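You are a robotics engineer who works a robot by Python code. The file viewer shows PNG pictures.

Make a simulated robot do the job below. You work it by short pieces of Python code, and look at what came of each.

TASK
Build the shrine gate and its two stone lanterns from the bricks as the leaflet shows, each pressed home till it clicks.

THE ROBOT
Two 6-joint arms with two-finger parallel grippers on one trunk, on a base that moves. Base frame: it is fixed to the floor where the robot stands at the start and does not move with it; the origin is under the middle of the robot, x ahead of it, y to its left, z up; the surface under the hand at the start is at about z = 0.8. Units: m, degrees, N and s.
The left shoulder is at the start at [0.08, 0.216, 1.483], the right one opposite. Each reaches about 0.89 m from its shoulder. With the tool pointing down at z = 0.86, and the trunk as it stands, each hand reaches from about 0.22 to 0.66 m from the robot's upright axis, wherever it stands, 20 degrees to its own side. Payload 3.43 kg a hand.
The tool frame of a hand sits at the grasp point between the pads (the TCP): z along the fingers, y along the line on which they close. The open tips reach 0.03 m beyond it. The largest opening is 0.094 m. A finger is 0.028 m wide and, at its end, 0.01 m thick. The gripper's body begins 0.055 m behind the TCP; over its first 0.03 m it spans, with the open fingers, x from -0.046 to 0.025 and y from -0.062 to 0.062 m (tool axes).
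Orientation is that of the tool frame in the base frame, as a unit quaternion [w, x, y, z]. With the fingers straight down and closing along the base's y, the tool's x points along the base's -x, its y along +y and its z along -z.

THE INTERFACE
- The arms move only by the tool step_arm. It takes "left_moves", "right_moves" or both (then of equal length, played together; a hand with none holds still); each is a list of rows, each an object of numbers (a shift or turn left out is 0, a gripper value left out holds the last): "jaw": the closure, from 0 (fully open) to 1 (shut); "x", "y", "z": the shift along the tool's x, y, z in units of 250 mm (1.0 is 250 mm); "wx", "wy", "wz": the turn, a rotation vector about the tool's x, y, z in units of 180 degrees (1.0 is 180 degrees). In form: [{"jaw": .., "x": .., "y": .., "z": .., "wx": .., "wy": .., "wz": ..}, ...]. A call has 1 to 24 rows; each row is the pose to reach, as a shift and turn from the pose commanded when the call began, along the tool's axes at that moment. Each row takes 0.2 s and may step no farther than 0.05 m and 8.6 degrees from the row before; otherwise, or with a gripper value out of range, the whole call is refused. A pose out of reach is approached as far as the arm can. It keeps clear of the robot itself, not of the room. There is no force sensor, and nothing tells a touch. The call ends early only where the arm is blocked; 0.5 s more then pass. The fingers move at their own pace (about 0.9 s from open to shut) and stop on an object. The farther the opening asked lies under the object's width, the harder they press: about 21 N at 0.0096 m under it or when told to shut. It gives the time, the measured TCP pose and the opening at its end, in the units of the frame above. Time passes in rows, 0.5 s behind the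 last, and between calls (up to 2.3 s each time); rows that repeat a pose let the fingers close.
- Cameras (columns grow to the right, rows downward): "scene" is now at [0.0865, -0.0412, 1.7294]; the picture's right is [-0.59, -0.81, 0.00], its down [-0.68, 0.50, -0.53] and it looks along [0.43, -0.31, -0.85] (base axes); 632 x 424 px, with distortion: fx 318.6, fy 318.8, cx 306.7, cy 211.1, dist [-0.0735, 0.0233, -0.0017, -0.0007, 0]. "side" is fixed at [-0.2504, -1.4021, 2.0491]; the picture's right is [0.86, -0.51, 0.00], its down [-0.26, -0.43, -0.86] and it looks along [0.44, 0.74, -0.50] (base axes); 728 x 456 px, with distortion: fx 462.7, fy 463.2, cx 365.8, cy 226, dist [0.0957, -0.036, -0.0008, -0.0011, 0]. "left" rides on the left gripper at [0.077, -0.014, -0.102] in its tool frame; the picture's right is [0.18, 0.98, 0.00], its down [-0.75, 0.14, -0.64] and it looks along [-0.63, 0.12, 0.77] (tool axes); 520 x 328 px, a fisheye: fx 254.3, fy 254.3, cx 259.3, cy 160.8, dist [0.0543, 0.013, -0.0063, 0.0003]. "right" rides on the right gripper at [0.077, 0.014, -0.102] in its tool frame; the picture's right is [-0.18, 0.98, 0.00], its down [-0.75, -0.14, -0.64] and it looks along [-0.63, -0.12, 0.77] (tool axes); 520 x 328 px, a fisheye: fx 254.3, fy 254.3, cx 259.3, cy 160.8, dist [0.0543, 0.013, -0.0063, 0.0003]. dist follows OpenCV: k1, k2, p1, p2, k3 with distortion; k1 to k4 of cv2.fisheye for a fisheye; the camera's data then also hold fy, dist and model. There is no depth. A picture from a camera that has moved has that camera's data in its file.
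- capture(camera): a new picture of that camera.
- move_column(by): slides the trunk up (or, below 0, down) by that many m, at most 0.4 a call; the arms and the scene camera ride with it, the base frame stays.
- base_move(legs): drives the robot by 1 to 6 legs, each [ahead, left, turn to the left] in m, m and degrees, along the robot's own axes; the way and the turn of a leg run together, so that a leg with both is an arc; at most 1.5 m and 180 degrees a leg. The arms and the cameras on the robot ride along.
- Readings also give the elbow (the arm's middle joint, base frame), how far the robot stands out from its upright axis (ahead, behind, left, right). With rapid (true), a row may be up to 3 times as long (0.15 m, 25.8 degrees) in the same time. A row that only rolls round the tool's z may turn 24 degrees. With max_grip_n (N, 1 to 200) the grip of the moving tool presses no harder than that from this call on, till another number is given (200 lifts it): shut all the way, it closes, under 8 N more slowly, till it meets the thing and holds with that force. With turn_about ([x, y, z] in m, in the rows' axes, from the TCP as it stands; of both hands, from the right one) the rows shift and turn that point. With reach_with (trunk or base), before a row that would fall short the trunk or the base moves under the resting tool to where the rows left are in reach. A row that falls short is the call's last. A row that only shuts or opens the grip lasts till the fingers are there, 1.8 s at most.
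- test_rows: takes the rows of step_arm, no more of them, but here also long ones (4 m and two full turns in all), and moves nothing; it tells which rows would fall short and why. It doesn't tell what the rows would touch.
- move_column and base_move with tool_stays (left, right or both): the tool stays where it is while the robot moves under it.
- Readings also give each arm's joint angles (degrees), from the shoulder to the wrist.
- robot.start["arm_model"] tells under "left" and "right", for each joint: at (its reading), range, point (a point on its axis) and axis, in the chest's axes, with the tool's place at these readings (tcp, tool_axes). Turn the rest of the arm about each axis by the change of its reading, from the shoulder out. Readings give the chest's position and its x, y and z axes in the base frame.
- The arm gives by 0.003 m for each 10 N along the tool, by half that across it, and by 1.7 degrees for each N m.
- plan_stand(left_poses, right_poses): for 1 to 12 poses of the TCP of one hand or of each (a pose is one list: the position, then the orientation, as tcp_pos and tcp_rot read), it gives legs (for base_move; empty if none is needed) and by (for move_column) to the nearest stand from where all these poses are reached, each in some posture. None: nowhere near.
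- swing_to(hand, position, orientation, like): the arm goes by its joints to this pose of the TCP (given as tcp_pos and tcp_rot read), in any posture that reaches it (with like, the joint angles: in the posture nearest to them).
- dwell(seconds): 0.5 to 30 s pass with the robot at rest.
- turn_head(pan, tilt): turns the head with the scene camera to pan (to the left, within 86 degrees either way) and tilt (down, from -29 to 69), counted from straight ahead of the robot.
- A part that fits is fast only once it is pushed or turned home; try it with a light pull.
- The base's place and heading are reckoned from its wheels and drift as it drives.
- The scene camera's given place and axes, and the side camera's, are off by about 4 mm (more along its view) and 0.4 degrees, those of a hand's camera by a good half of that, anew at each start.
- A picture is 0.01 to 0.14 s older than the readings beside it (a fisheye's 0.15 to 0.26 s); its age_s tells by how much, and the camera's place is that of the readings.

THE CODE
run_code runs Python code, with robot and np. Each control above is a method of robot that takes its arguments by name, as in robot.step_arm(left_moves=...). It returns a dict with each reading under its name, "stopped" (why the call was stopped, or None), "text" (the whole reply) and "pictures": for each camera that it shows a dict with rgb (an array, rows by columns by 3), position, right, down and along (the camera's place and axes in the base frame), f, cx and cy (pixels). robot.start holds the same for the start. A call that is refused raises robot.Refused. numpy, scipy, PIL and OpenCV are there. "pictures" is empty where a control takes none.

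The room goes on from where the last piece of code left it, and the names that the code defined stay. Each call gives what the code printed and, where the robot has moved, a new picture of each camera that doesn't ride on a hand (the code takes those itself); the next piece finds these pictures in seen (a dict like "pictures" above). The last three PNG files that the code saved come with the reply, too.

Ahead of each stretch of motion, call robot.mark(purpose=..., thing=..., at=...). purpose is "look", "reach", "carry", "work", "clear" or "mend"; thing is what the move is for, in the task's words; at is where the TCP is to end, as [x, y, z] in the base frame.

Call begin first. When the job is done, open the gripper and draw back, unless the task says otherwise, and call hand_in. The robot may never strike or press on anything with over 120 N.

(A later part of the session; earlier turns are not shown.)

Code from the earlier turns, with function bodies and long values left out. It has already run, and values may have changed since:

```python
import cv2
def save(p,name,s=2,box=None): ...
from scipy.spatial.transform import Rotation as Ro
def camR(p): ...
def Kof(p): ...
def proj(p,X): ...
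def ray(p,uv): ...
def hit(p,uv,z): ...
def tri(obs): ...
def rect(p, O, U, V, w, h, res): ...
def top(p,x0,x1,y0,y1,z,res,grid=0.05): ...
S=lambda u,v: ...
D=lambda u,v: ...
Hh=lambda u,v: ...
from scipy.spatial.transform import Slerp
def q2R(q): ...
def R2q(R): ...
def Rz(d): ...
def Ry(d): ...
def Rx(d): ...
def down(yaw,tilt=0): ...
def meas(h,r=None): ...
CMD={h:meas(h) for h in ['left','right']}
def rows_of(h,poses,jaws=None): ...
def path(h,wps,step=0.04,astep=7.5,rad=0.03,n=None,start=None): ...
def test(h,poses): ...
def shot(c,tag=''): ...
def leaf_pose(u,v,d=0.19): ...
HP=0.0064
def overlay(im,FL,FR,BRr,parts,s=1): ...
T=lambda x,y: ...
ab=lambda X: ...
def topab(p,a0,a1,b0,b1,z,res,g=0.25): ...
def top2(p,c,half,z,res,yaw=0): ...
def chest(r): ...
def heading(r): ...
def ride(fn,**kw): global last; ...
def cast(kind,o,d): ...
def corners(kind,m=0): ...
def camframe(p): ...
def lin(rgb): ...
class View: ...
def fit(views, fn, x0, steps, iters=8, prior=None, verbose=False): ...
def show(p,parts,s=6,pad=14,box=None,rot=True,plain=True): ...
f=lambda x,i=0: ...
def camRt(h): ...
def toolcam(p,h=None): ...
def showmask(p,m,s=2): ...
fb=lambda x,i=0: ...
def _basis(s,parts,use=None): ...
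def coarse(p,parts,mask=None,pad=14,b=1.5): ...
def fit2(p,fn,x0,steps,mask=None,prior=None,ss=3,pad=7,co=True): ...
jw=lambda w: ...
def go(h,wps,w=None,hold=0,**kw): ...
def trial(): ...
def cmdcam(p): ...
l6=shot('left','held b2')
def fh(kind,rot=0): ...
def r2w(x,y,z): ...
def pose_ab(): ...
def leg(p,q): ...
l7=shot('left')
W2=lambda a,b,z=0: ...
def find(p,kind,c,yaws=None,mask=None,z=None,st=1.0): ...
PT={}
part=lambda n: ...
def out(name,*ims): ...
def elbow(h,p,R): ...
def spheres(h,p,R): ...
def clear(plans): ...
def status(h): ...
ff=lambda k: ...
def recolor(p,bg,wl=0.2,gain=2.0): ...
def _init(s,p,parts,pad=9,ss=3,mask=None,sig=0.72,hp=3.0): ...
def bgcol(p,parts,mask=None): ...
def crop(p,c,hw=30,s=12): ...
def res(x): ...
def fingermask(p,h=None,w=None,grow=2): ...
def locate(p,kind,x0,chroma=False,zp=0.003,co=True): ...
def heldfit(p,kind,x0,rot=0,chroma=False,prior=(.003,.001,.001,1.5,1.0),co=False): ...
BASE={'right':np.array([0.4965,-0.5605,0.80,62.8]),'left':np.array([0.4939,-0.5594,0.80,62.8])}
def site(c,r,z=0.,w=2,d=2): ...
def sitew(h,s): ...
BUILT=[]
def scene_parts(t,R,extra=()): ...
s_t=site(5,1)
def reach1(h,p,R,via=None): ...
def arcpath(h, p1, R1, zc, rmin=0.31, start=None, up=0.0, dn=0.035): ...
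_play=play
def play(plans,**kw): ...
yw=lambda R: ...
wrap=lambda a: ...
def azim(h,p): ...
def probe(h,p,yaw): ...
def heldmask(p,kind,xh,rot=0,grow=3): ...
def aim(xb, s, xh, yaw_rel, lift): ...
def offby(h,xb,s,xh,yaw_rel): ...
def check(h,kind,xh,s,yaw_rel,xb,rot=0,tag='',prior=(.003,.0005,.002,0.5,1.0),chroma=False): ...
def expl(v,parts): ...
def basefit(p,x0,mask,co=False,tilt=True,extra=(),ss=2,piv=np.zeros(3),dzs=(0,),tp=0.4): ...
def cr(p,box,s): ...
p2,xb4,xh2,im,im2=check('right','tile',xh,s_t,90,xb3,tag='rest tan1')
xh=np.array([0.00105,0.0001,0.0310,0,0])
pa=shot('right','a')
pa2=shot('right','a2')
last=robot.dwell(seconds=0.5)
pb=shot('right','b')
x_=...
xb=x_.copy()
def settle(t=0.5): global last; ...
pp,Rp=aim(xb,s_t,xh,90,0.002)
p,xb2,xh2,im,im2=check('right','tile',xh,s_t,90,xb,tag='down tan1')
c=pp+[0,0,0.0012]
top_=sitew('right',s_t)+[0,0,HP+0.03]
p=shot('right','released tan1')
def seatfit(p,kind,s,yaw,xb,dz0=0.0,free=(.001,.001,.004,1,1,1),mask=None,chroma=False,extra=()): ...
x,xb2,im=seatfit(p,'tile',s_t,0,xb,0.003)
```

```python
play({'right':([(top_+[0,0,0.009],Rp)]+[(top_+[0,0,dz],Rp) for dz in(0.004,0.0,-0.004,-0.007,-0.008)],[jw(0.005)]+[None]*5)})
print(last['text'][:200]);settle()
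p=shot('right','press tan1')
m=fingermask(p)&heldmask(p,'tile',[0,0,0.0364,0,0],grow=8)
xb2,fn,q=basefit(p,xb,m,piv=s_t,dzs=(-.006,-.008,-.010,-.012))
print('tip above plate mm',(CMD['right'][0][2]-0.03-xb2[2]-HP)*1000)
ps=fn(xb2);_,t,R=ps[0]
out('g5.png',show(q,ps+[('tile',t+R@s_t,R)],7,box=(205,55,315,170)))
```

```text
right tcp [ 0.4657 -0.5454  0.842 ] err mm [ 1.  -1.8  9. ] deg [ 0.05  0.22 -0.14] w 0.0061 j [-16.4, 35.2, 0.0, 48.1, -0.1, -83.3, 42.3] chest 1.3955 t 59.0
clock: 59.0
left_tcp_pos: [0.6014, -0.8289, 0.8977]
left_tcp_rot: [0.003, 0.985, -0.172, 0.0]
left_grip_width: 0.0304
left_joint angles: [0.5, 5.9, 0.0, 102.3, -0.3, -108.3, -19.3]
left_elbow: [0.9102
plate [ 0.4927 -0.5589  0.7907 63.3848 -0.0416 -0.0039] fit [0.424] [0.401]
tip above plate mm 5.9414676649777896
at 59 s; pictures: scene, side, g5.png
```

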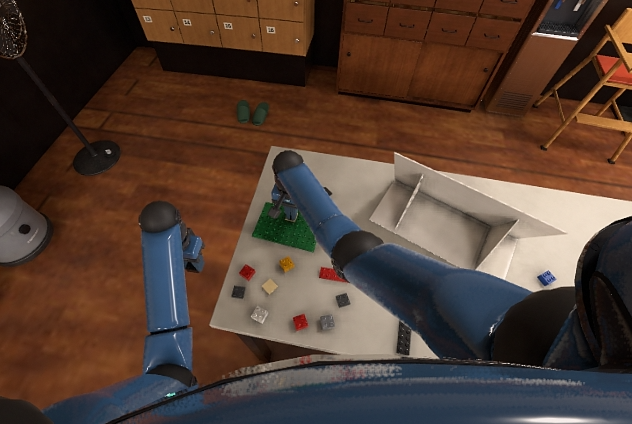

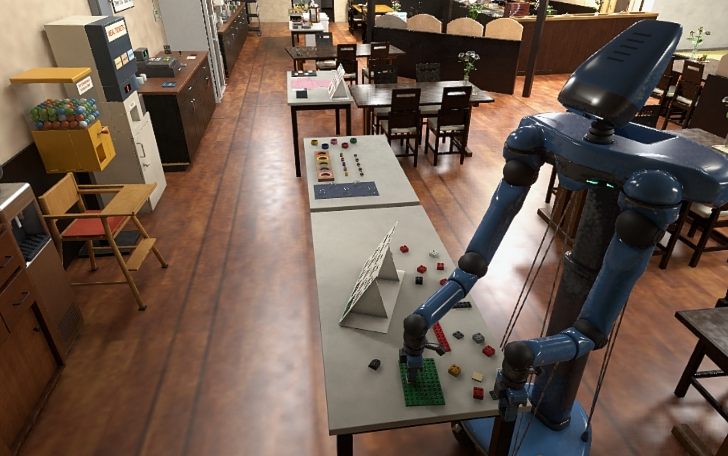

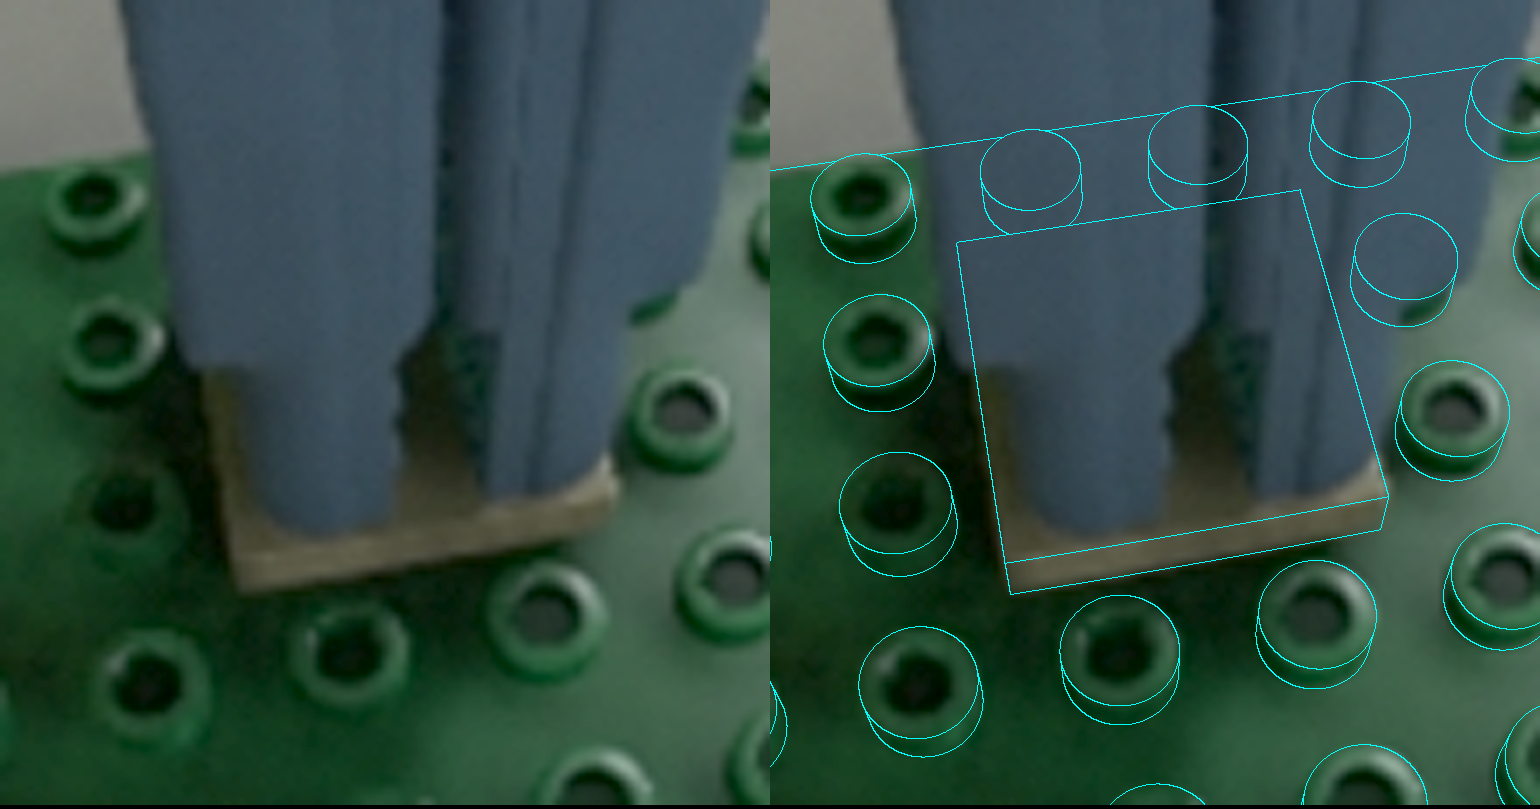

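```python
BUILT.append(('tile',s_t,0))
import inspect
_path=path
def path(h,wps,step=0.046,astep=8.2,rad=0.025,n=None,start=None,ease=(0.65,0.33,0.1),ein=(0.45,)):
    # fine polyline first, then timing with soft start and end
    fine=_path(h,wps,step=0.002,astep=0.36,rad=rad,start=start)
    s0=start or CMD[h];fine=[s0]+fine
    Pp=np.array([f[0] for f in fine]);RR=Ro.from_matrix([f[1] for f in fine])
    ds=np.maximum(np.linalg.norm(np.diff(Pp,axis=0),axis=1)/step,np.degrees((RR[:-1].inv()*RR[1:]).magnitude())/astep)+1e-9
    s=np.r_[0,np.cumsum(ds)];L=s[-1]
    if n is None: n=len(ease)+len(ein)+max(0,int(np.ceil(L-sum(ease)-sum(ein))))
    w=np.r_[ein,np.ones(max(0,n-len(ease)-len(ein))),ease][-n:]
    ss=np.minimum(np.cumsum(w)/w.sum()*L,L);sl=Slerp(s,RR)
    o=[(np.array([np.interp(t,s,Pp[:,j]) for j in range(3)]),sl(t).as_matrix()) for t in ss];o[-1]=(np.array(wps[-1][0],float),wps[-1][1])
    return o
ZT=0.798
xl,im1=locate(l7,'tile',PT['tan2'][1],True,zp=0.0005);PT['tan2'][1]=np.array([xl[0],xl[1]+0.001,xl[3]])
x=PT['tan2'][1];yaw=x[2]+90.4;hv=np.array([x[0],x[1],ZT+0.05])
c0=CMD['right'][0]
wp=[(c0+[0,0,0.03],Rp),((c0+hv)/2*[1,1,0]+[0,0,0.885],down(138)),(hv+[0,0,0.03],down(yaw)),(hv,down(yaw))]
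pr=path('right',wp);print(len(pr),clear({'right':pr}))
robot.mark(purpose='reach',thing='tan tile',at=[float(x[0]),float(x[1]),ZT+0.032])
play({'right':(pr,[None]+[jw(0.048)]*(len(pr)-1))});settle()
p=shot('right','hover tan2');x,im=locate(p,'tile',[x[0],x[1],yaw],True)
out('g5.png',im,cv2.resize(p['rgb'][::-1,::-1],None,fx=2.5,fy=2.5,interpolation=cv2.INTER_CUBIC))
for n in('yellow','redF'): print(n,locate(p,'brick',PT[n][1],True)[0],PT[n][1])
```

```text
located [ 0.6728 -0.6441  0.7984 32.8183] fit [0.862] coarse [ 0.6728 -0.644   0.7983 32.7397]
9 {'leaf': 0.203, 'arms': 0.048}
right tcp [ 0.6741 -0.6476  0.8499] err mm [ 1.3 -4.5  1.9] deg [-0.26  0.01 -0.29] w 0.0473 j [-38.4, 7.6, 0.0, 91.7, 0.1, -99.1, 94.4] chest 1.3947 t 61.7
located [  0.6718  -0.6406   0.7982 123.1923] fit [0.806] coarse [  0.6711  -0.6392   0.7962 123.3341]
located [ 0.617  -0.5825  0.7967 18.5843] fit [0.503] coarse [ 0.6176 -0.583   0.7976 18.6969]
yellow [ 0.617  -0.5825  0.7967 18.5843] [ 0.6216 -0.5874 19.9124]
located [ 0.6221 -0.6968  0.7981 46.7394] fit [0.826] coarse [ 0.6215 -0.6967  0.7974 46.7035]
redF [ 0.6221 -0.6968  0.7981 46.7394] [ 0.624  -0.7002 46.6029]
at 62 s; pictures: scene, side, g5.png
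```

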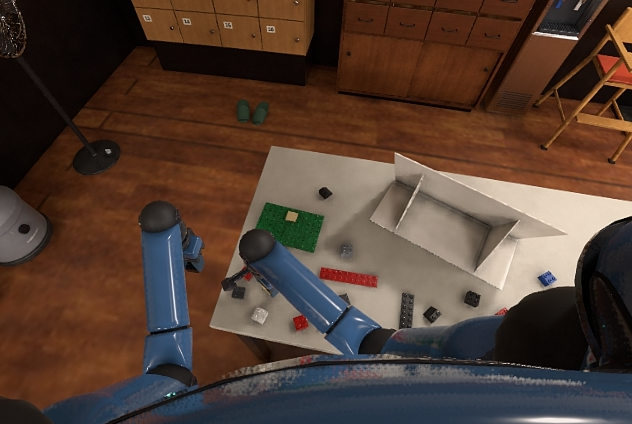

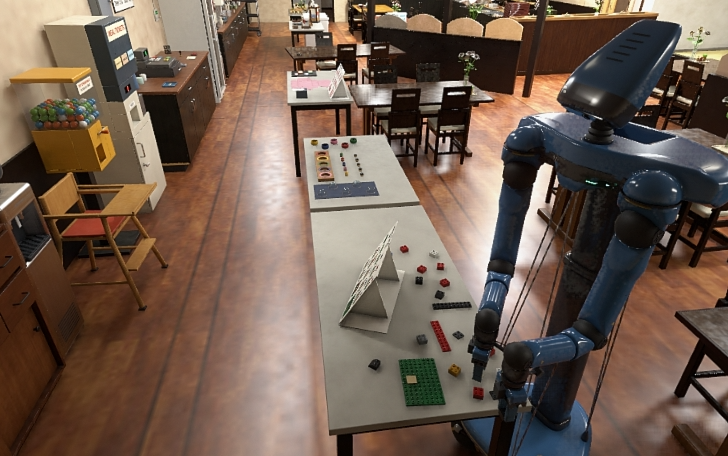

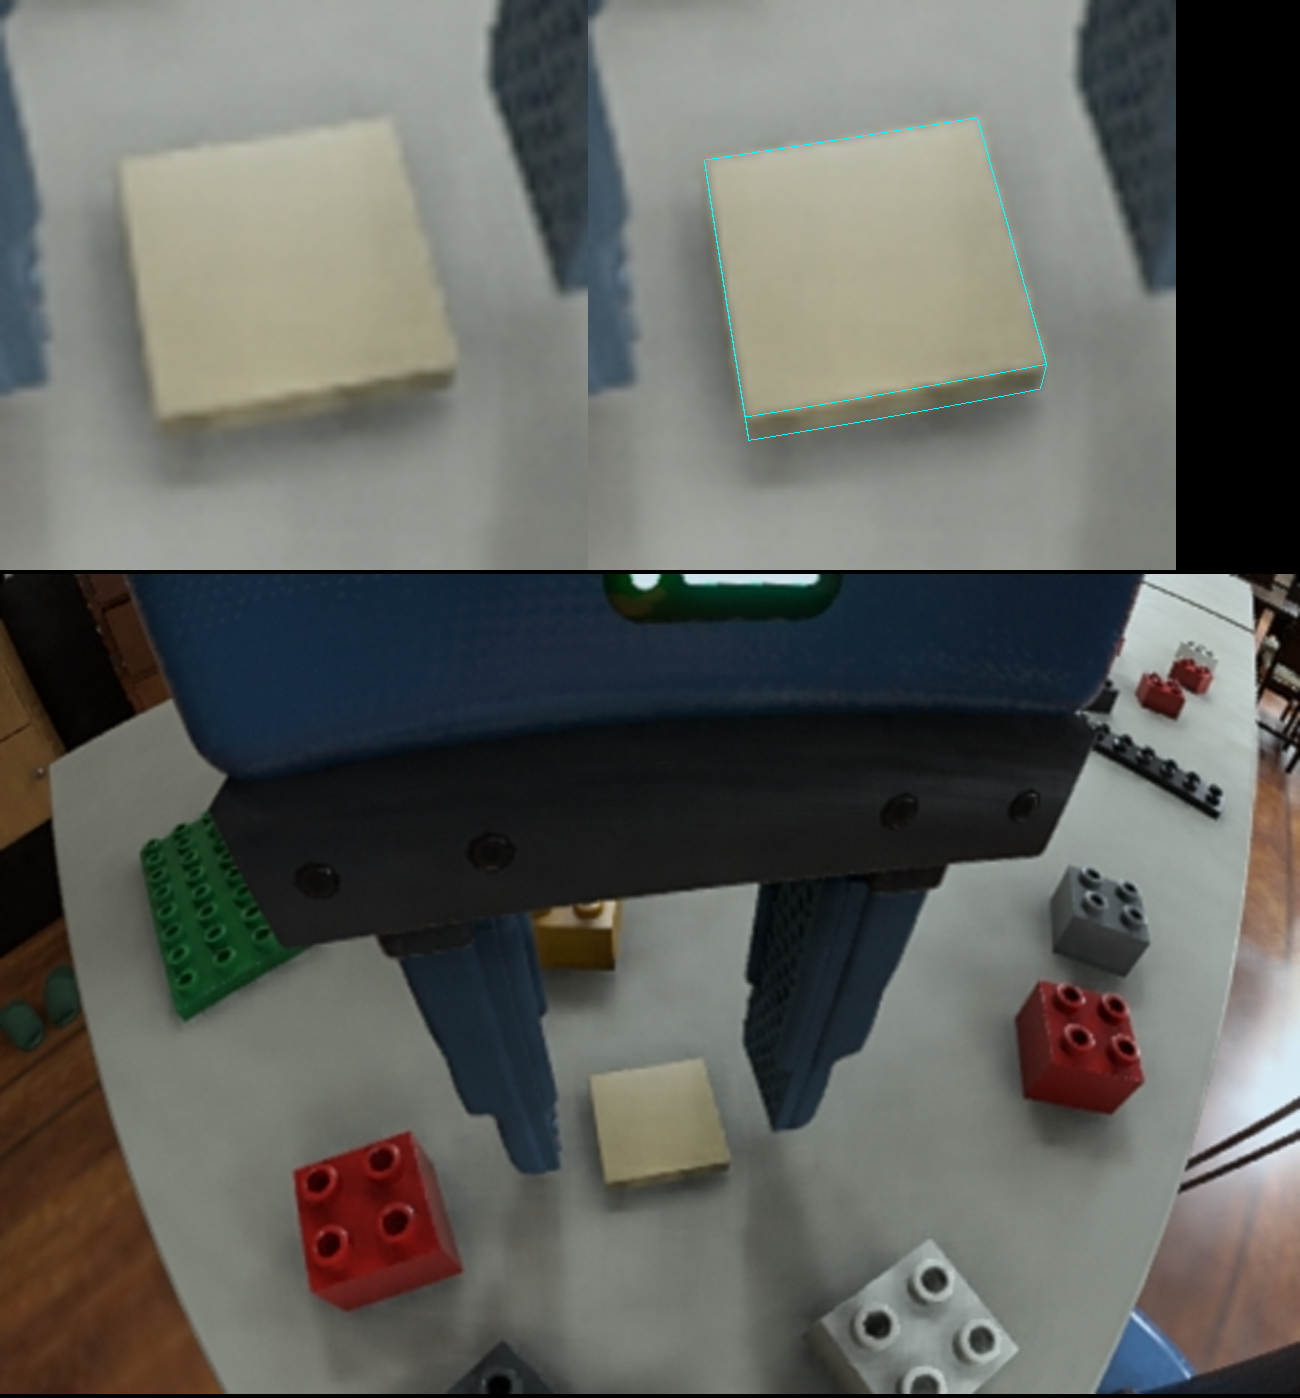

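```python
def grip(h,x,yaw,zg,step=0.02):
    tgt=np.array([x[0],x[1],zg]);po=path(h,[(tgt,down(yaw))],step=step,ease=(0.5,0.15),ein=(0.6,))
    play({h:(po+[po[-1]],[None]*len(po)+[1.0])})
    assert 0.028<last[h+'_grip_width']<0.033,last[h+'_grip_width']
grip('right',x,x[3],0.8300)
xh=np.array([0.0,0.0001,0.0318,0,0]);s_t=site(5,4);xb=np.r_[BASE['right'],0,0]
hv,Rp=aim(xb,s_t,xh,90,0.0072);c0=CMD['right'][0]
wp=[(c0+[0,0,0.045],CMD['right'][1]),((c0+hv)/2*[1,1,0]+[0,0,0.882],down(138)),(hv+[0,0,0.03],Rp),(hv,Rp)]
pr=path('right',wp);print(len(pr),clear({'right':pr}))
robot.mark(purpose='carry',thing='tan tile',at=list(map(float,hv-[0,0,0.005])))
play({'right':(pr,None)});settle()
p,xb,xh2,im,im2=check('right','tile',xh,s_t,90,xb,tag='hover place tan2',prior=(.003,.0005,.0005,0.5,.3))
out('g5.png',im,im2)
```

```text
right tcp [ 0.6715 -0.6437  0.8315] err mm [-0.3 -3.1  1.5] deg [-0.26  0.01 -0.27] w 0.0309 j [-38.0, 7.4, 0.0, 88.5, 0.1, -95.8, 94.0] chest 1.3947 t 63.9
8 {'leaf': 0.229, 'arms': 0.051}
right tcp [ 0.5076 -0.5692  0.8451] err mm [-0.1 -4.1  1.5] deg [-0.09  0.14 -0.03] w 0.0309 j [-20.1, 27.0, 0.0, 62.7, 0.2, -89.7, 45.8] chest 1.3947 t 66.0
plate [ 0.4945 -0.5566  0.7987 63.1851  0.2826  0.1146] fit [0.474] [0.369]
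held mm [-0.4888  0.1788 30.6715] deg [-0.3248 -0.2136] fit [0.703]
to go (tool x,y,z mm) [ 0.93 -1.8   7.84] yaw 0.19
at 66 s; pictures: scene, side, g5.png
```

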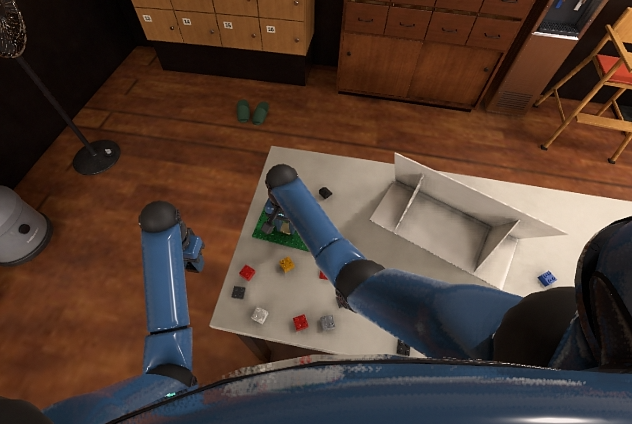

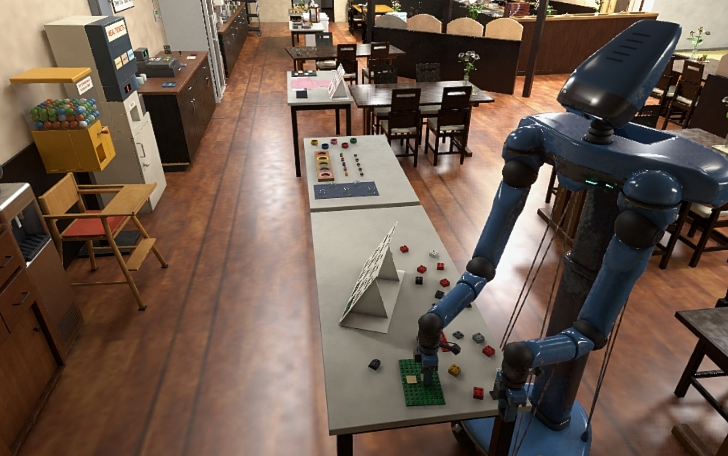

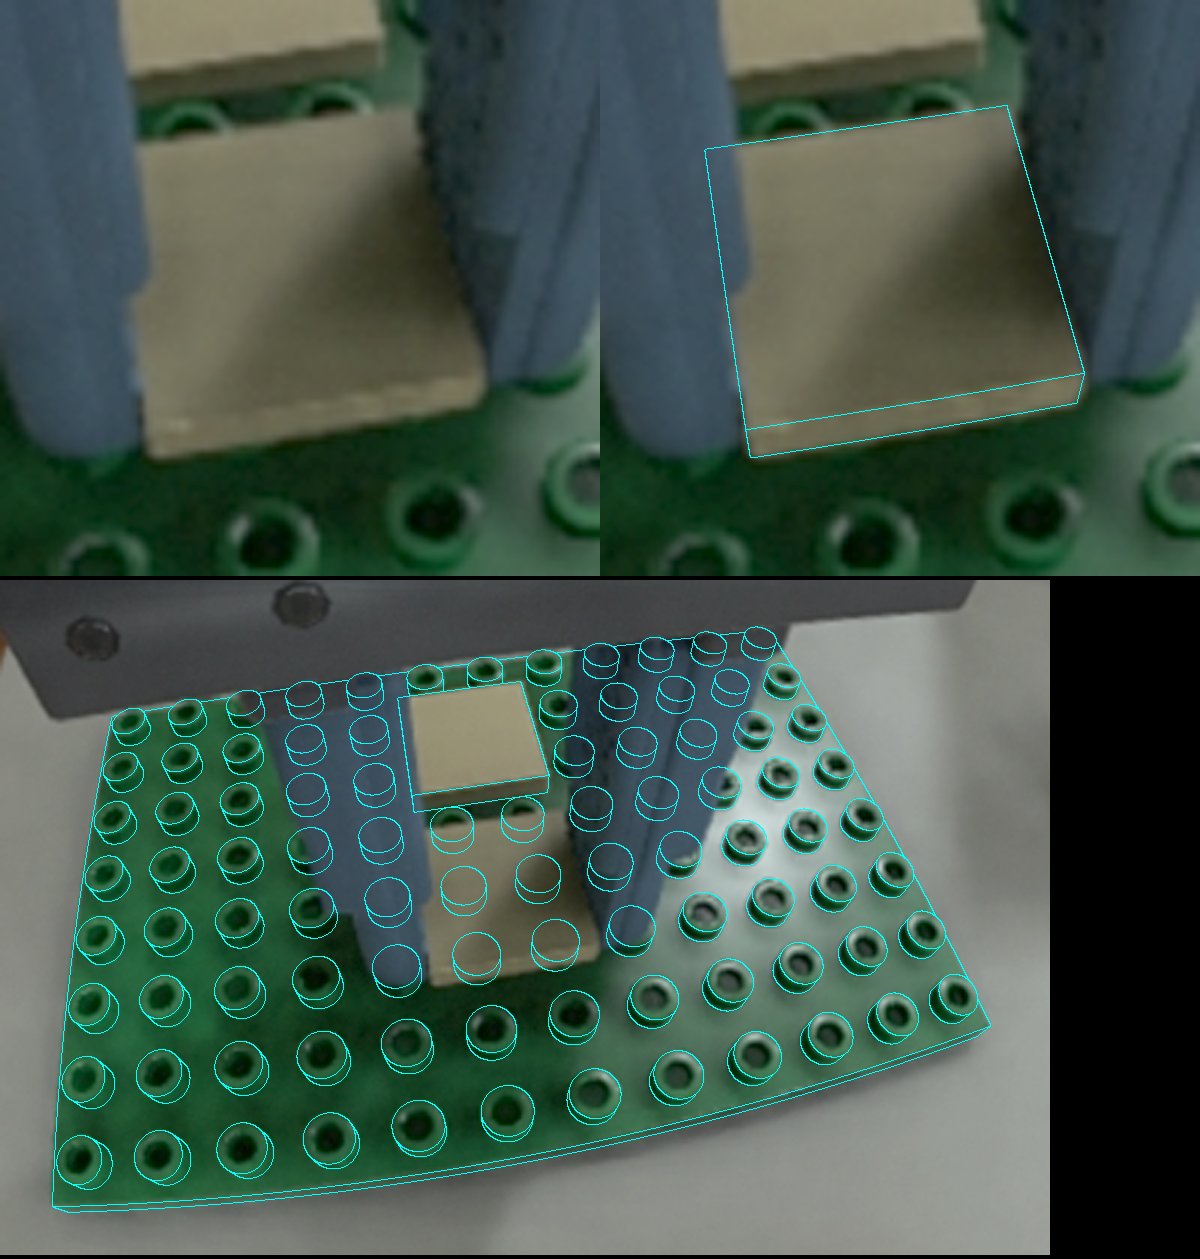

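```python
xh=np.array([-0.0007,0.00015,0.03105,0,0])
pp,Rp=aim(xb,s_t,xh,90,0.0024)
play({'right':([(pp+[0,0,dz],Rp) for dz in(0.0045,0.003,0.0012,0)],None)});settle()
p,xb2,xh2,im,im2=check('right','tile',xh,s_t,90,xb,tag='down tan2',prior=(.003,.0005,.0003,0.5,.3))
out('g5.png',im)
```

```text
right tcp [ 0.5099 -0.5665  0.8411] err mm [ 0.4 -2.5  2.5] deg [-0.11  0.03  0.1 ] w 0.0309 j [-19.9, 26.5, 0.0, 62.9, 0.2, -89.4, 45.6] chest 1.3947 t 67.4
plate [ 0.4936 -0.5581  0.7976 63.0535  0.3139  0.1015] fit [0.443] [0.379]
held mm [-0.5392  0.1641 30.8036] deg [-0.3326 -0.0946] fit [0.562]
to go (tool x,y,z mm) [-0.27  1.77  3.77] yaw 0.2
at 68 s; pictures: scene, side, g5.png
```

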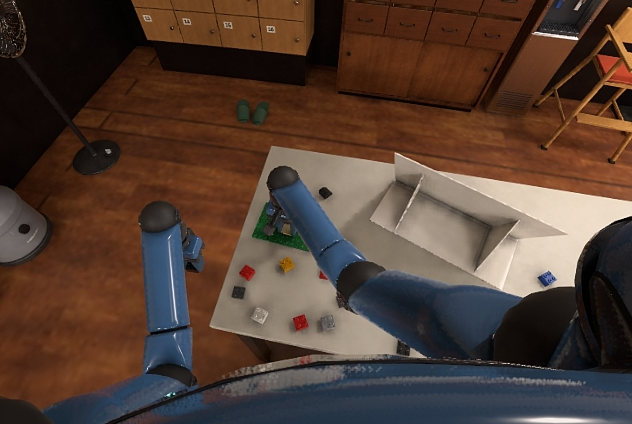

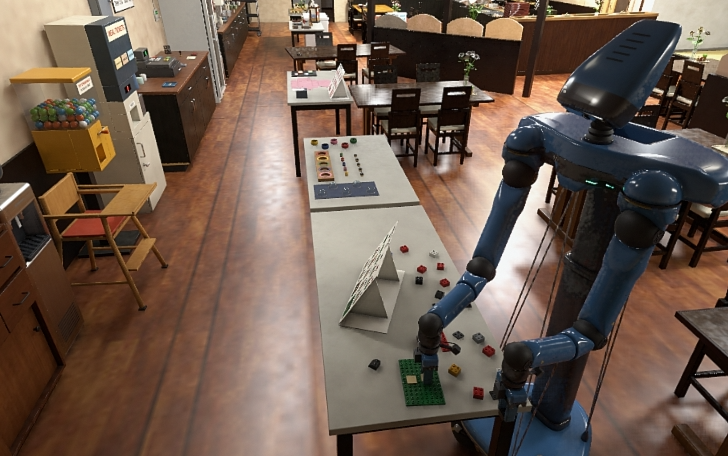

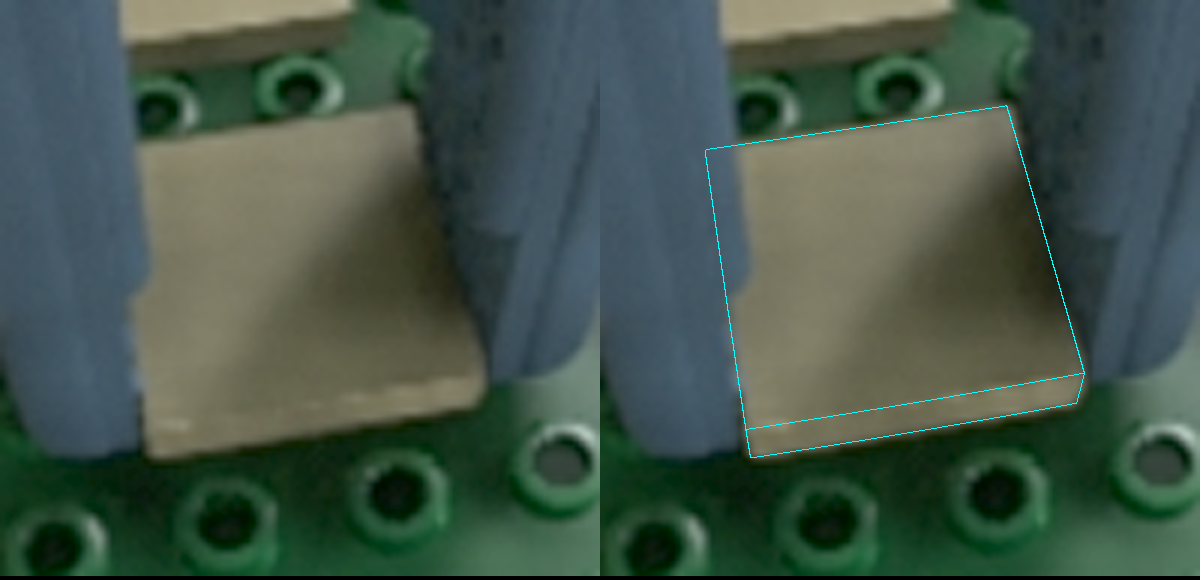

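```python
xb=xb2.copy();xb[2]=0.7984
pp,Rp=aim(xb,s_t,xh,90,0.0024);c=CMD['right'][0]
robot.mark(purpose='mend',thing='tan tile',at=list(map(float,pp)))
play({'right':([(c+[0,0,0.0028],Rp),(pp+[0,0,0.003],Rp),(pp+[0,0,0.0015],Rp),(pp,Rp)],None)});settle()
p,xb2,xh2,im,im2=check('right','tile',xh,s_t,90,xb,tag='down tan2',prior=(.003,.0005,.0003,0.5,.3))
out('g5.png',im)
```

```text
right tcp [ 0.5083 -0.5713  0.8421] err mm [-0.3 -5.7  3.9] deg [-0.11  0.03  0.24] w 0.0309 j [-20.2, 26.9, 0.0, 62.2, 0.1, -89.0, 45.9] chest 1.3947 t 69.0
plate [ 0.4938 -0.5566  0.7973 63.338   0.1928  0.1208] fit [0.454] [0.373]
held mm [-0.5345  0.1594 30.8111] deg [-0.2642 -0.0344] fit [0.508]
to go (tool x,y,z mm) [-0.76 -1.55  3.78] yaw 0.55
at 70 s; pictures: scene, side, g5.png
```

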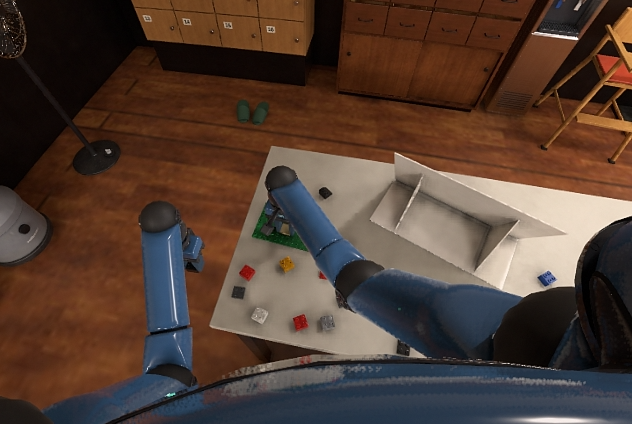

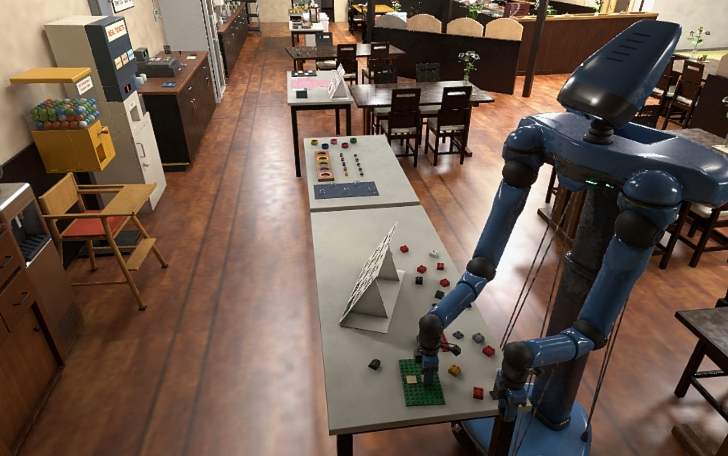

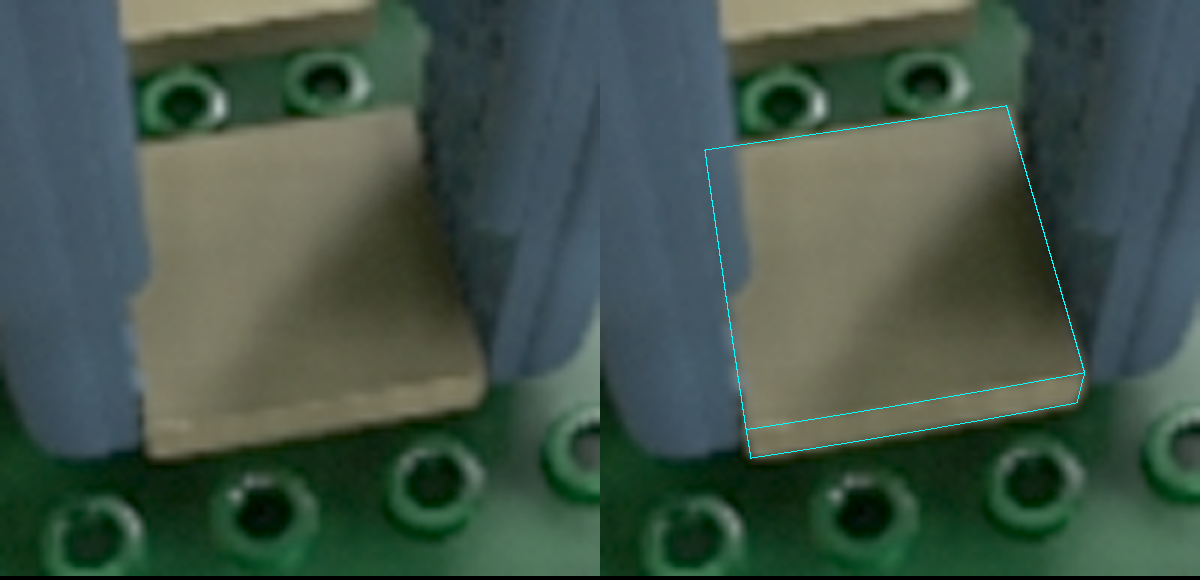

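```python
xb=xb2.copy();xb[2]=0.7984;xb[3]=63.2
pp,Rp=aim(xb2*[1,1,0,1,1,1]+[0,0,0.7984,0,0,0],s_t,xh,90,0.0037);c=CMD['right'][0]+[0,0,0.0013];Rp=down(153.3)
print((pp-c)*1000)
play({'right':([(c+(pp-c)*t,Rp) for t in(0.1,0.35,0.62,0.85,0.97,1.0)],None)});settle()
p,xb2,xh2,im,im2=check('right','tile',xh,s_t,90,xb,tag='slid tan2',prior=(.003,.0005,.0003,0.5,.3))
```

```text
[0.162  1.6389 0.    ]
right tcp [ 0.5088 -0.5689  0.8405] err mm [ 0. -5.  1.] deg [-0.16 -0.2  -0.01] w 0.0309 j [-20.1, 26.9, 0.0, 62.2, 0.0, -89.1, 45.8] chest 1.3947 t 70.9
plate [ 0.4943 -0.5561  0.7987 63.1055  0.1862  0.1311] fit [0.452] [0.38]
held mm [-0.5286  0.1637 30.7409] deg [-0.3014 -0.1266] fit [0.504]
to go (tool x,y,z mm) [ 0.15 -0.6   3.66] yaw 0.11
at 71 s; pictures: scene, side
```

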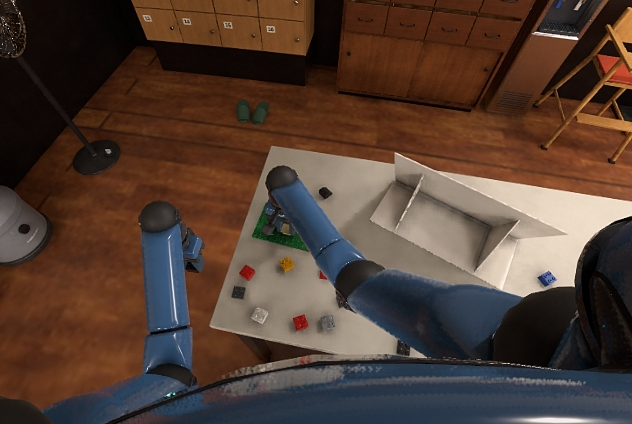

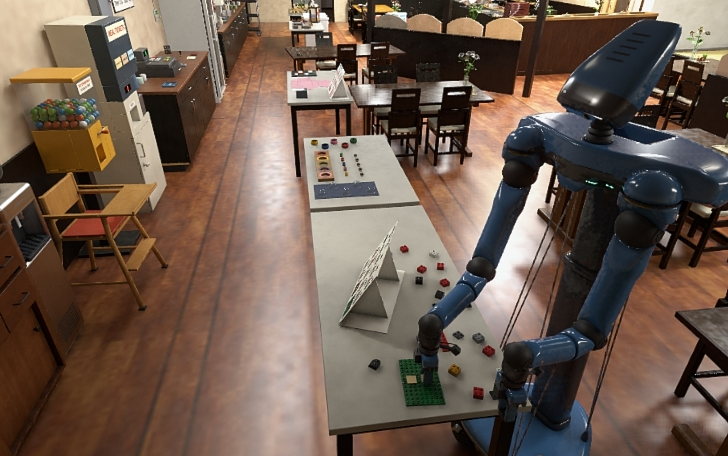

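```python
xb=xb2.copy()
top_=np.array(xb[:3])+Rz(xb[3])@s_t+[0,0,HP+0.03]
robot.mark(purpose='work',thing='tan tile',at=list(map(float,top_)))
c=aim(xb,s_t,xh,90,0.0037)[0]
play({'right':([(c,Rp),(c+[0,0,0.005],Rp),(np.r_[c[:2],top_[2]+0.009],Rp)],[jw(0.040),None,None])})
p=shot('right','released tan2')
x,xb2,im=seatfit(p,'tile',s_t,0,xb,0.003)
out('g5.png',im)
```

```text
right tcp [ 0.5118 -0.5648  0.8519] err mm [ 2.5 -1.3  1.4] deg [-0.16 -0.2  -0.01] w 0.04 j [-19.9, 26.2, 0.0, 65.2, 0.1, -91.4, 45.6] chest 1.3947 t 72.6
plate [ 0.4931 -0.5573  0.801  63.1172  0.0948  0.01  ] fit [0.519] [0.436]
seat mm [-0.0367  0.4862  3.4129] deg [-0.3311 -0.008  -0.6967] fit [0.772]
at 73 s; pictures: scene, side, g5.png
```

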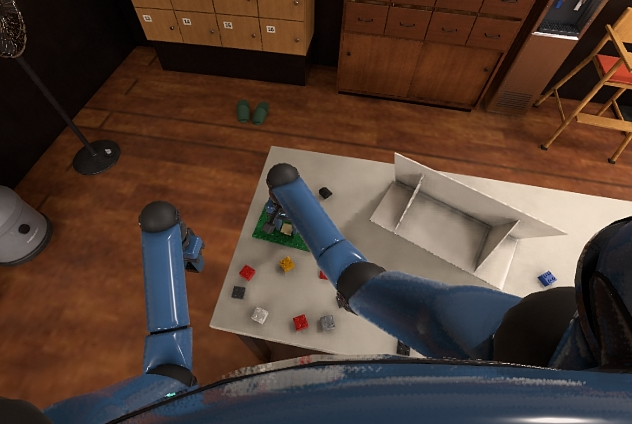

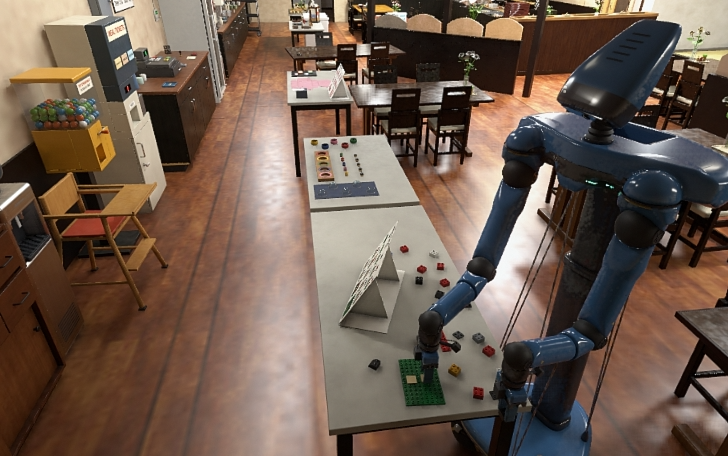

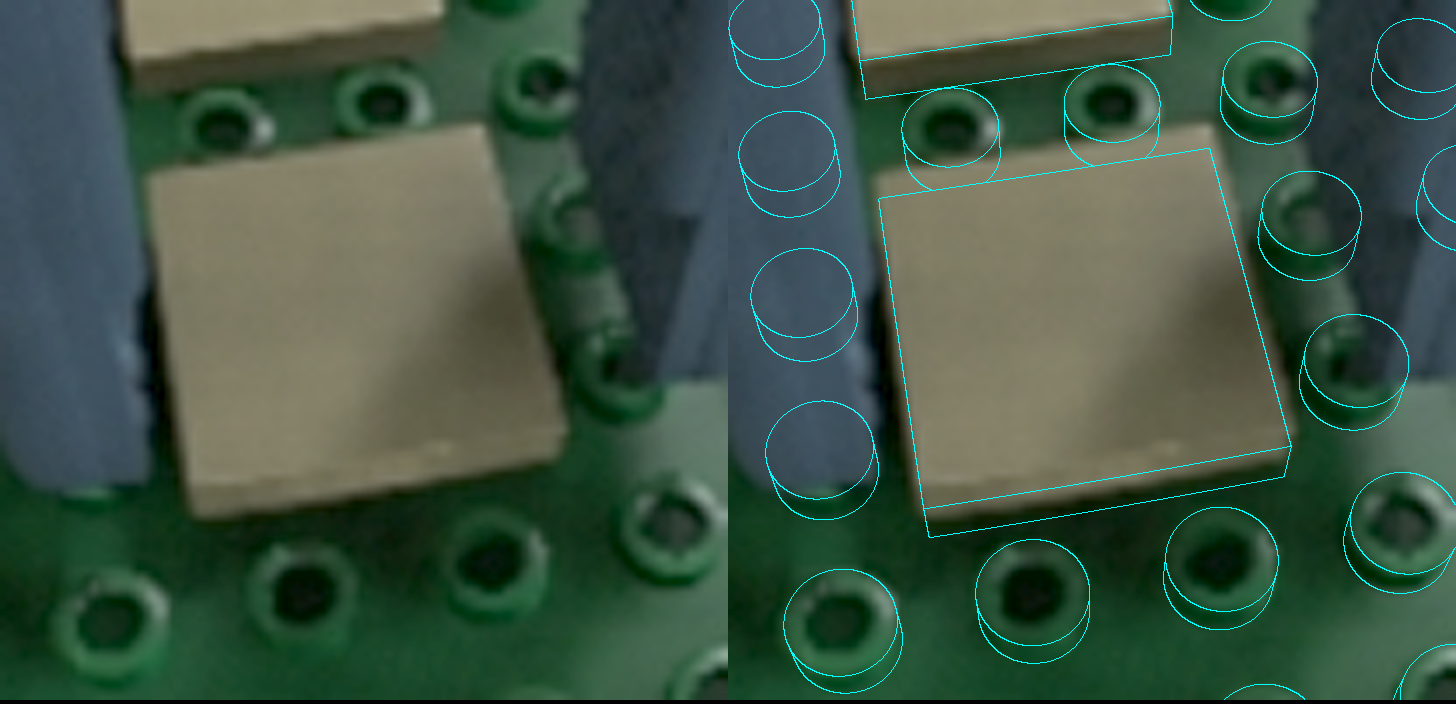

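```python
def tippress(h,top_,Rp,over=0.008,start=0.009,w=0.005):
    play({h:([(top_+[0,0,start],Rp)]+[(top_+[0,0,dz],Rp) for dz in(0.004,0.0,-0.5*over,-0.87*over,-over)],[jw(w)]+[None]*5)})
top_[:2]=(np.array(xb2[:3])+Rz(xb2[3])@s_t)[:2]*0.5+top_[:2]*0.5
tippress('right',top_,Rp)
p=shot('right','press tan2')
m=fingermask(p)&heldmask(p,'tile',[0,0,0.0364,0,0],grow=8)
xb2,fn,q=basefit(p,xb,m,piv=s_t,dzs=(-.006,-.008,-.010,-.012))
print('tip above plate mm',(CMD['right'][0][2]-0.03-xb2[2]-HP)*1000)
ps=fn(xb2);_,t,R=ps[0]
out('g5.png',show(q,ps+[('tile',t+R@s_t,R)],7,box=(205,55,315,170)))
```

```text
right tcp [ 0.5087 -0.5676  0.8429] err mm [ 0.7 -3.6  9.4] deg [ 0.05  0.22 -0.01] w 0.0063 j [-19.9, 27.0, 0.0, 62.1, -0.1, -88.9, 45.6] chest 1.3949 t 74.0
plate [ 0.4941 -0.5577  0.7912 63.1534  0.1133 -0.1828] fit [0.397] [0.345]
tip above plate mm 5.9543548184600334
at 74 s; pictures: scene, side, g5.png
```

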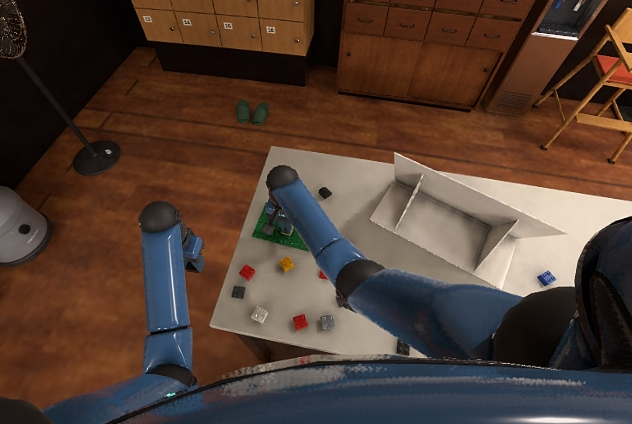

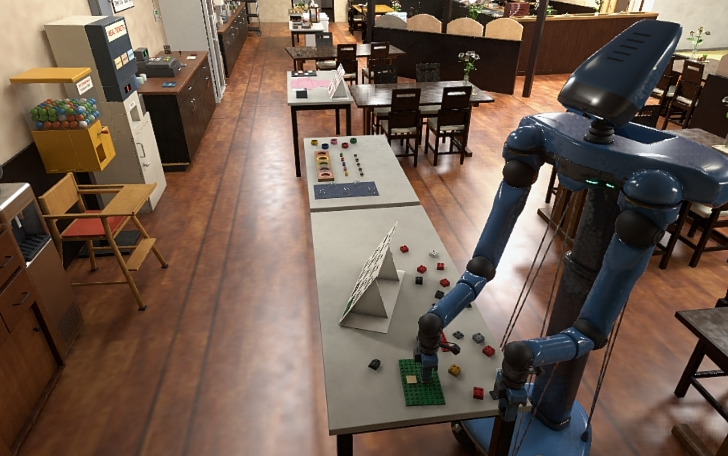

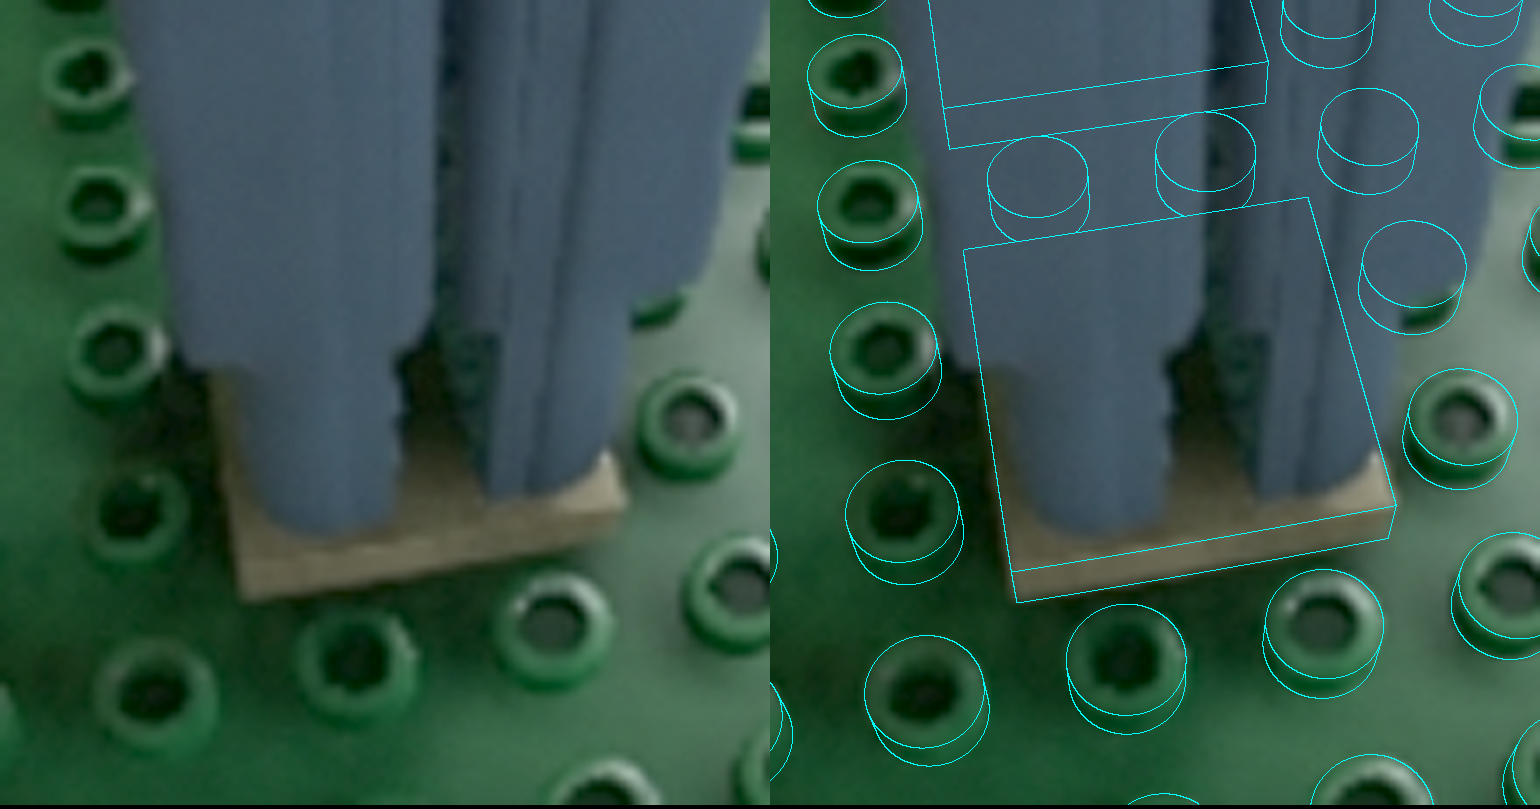

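```python
BUILT.append(('tile',s_t,0));BASE['right']=np.array([0.4937,-0.5574,0.7986,63.2]);ZT=0.7985
def delay(h,po,k): return [CMD[h]]*k+po
def both(pr,pl,wr=None,wl=None,kr=1,kl=1):
    print(len(pr),len(pl),clear({'right':pr,'left':pl}))
    c=clear({'right':pr,'left':pl});assert c['arms']>0.02 and c['leaf']>0.025,c
    jr=None if wr is None else [None]*kr+[jw(wr)]*(len(pr)-kr)
    jl=None if wl is None else [None]*kl+[jw(wl)]*(len(pl)-kl)
    return play({'right':(pr,jr),'left':(pl,jl)})
x=PT['black1'][1]=np.array([0.819,-0.111,51.5]);hvr=np.array([x[0],x[1],ZT+0.066])
pr=path('right',arcpath('right',hvr,down(141.5),0.885,0.32,dn=0.012))
CMD['left']=(CMD['left'][0]+[0,0,-0.001],CMD['left'][1])
xhL,im=heldfit(l6,'brick',[0,0,0.040,0,0],prior=(.003,.001,.001,1,.5))
sL=site(8,5);xbL=np.r_[BASE['left'],0,0];hvl,Rl=aim(xbL,sL,xhL*[1,1,1,0,0],90,0.009)
pl=delay('left',path('left',[(np.r_[(hvl[:2]+[0.01,-0.05]),0.895],down(154)),(hvl+[0,0,0.02],Rl),(hvl,Rl)]),4)
robot.mark(purpose='carry',thing='black brick',at=list(map(float,hvl-[0,0,0.009])))
both(pr,pl,wr=0.052);settle()
p,xbL,xh2,im,im2=check('left','brick',xhL,sL,90,xbL,tag='hover place b2',prior=(.003,.0005,.0005,0.5,.3))
prr=shot('right','hover black1');xr,im3=locate(prr,'brick',[x[0],x[1],141.5],zp=0.001)
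out('g5.png',im,im2,im3)
```

```text
held mm [ 0.082   0.0975 40.3479] deg [ 0.0142 -0.3683] fit [0.692]
16 13 {'leaf': 0.064, 'arms': 0.107}
Traceback (most recent call last):
  File "code53", line 17, in <module>
    both(pr,pl,wr=0.052);settle()
    ~~~~^^^^^^^^^^^^^^^^
  File "code53", line 9, in both
    return play({'right':(pr,jr),'left':(pl,jl)})
  File "code34", line 11, in play
    if 'every row is in reach' not in t: raise RuntimeError(t)
                                         ^^^^^^^^^^^^^^^^^^^^^
RuntimeError: left hand would fall short: row 10, 11, 12, 13 (row 10: the arm would meet the other arm; short by 0.027 m and 1.0 degrees; no clear posture reaches the last pose from here; it does with the base 0.0 m ahead and -0.1 to the left; it does with the tool turned by [29.0, 9.0, 0.0] degrees about the base axes; with reach_with the robot looks for a place from which the rows are in reach)
at 74 s; pictures: scene, side
```

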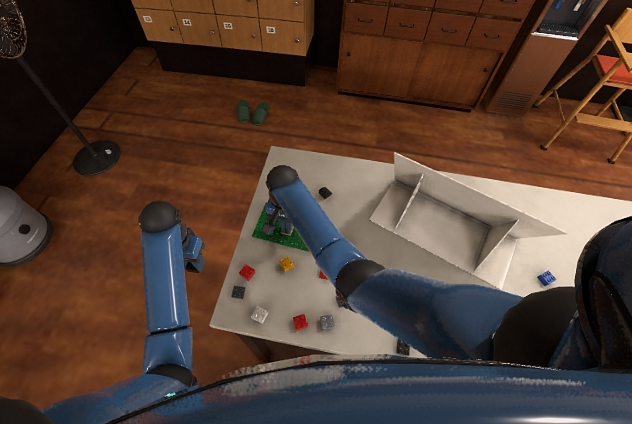

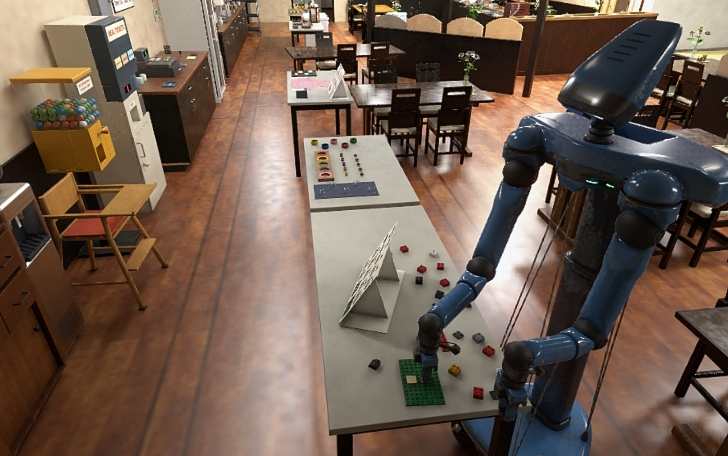

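```python
def testall(plans):
    n=max(len(v[0]) for v in plans.values());idx=np.unique(np.linspace(0,n-1,min(24,n)).round().astype(int))
    return robot.test_rows(**{h+'_moves':rows_of(h,[po[min(i,len(po)-1)] for i in idx]) for h,(po,_) in plans.items()})['text']
def play(plans,**kw):
    t=testall(plans)
    if 'short' in t or 'in reach' not in t: raise RuntimeError(t)
    r=_play(plans,**kw)
    if 'out of reach' in r['text'] or 'blocked' in r['text']: print(r['text']);raise RuntimeError('short')
    return r
both(pr,pl,wr=0.052);settle()
p,xbL,xh2,im,im2=check('left','brick',xhL,sL,90,xbL,tag='hover place b2',prior=(.003,.0005,.0005,0.5,.3))
prr=shot('right','hover black1');xr,im3=locate(prr,'brick',[x[0],x[1],141.5],zp=0.001)
out('g5.png',im,im2,im3)
```

```text
16 13 {'leaf': 0.064, 'arms': 0.107}
right tcp [ 0.821  -0.1152  0.8656] err mm [ 2.  -4.2  1.1] deg [0.01 0.36 0.22] w 0.0518 j [57.9, -3.2, 0.0, 106.9, 0.3, -103.6, -20.6] chest 1.3943 t 77.5
left tcp [ 0.5007 -0.6179  0.8558] err mm [ 0.3 -1.3  0.1] deg [-0.08 -0.33  0.02] w 0.0304 j [-22.8, 30.3, 0.0, 59.4, 0.0, -90.0, -3.4] chest 1.3943 t 77.5
plate [ 0.4939 -0.5601  0.8003 63.0794  0.2175  0.2568] fit [0.609] [0.482]
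held mm [-0.5573 -0.0042 40.8748] deg [-0.162 -0.46 ] fit [0.097]
to go (tool x,y,z mm) [1.18 0.57 8.2 ] yaw 0.44
located [  0.8177  -0.1083   0.7986 141.1014] fit [0.66] coarse [  0.8178  -0.1085   0.799  140.9659]
at 78 s; pictures: scene, side, g5.png
```

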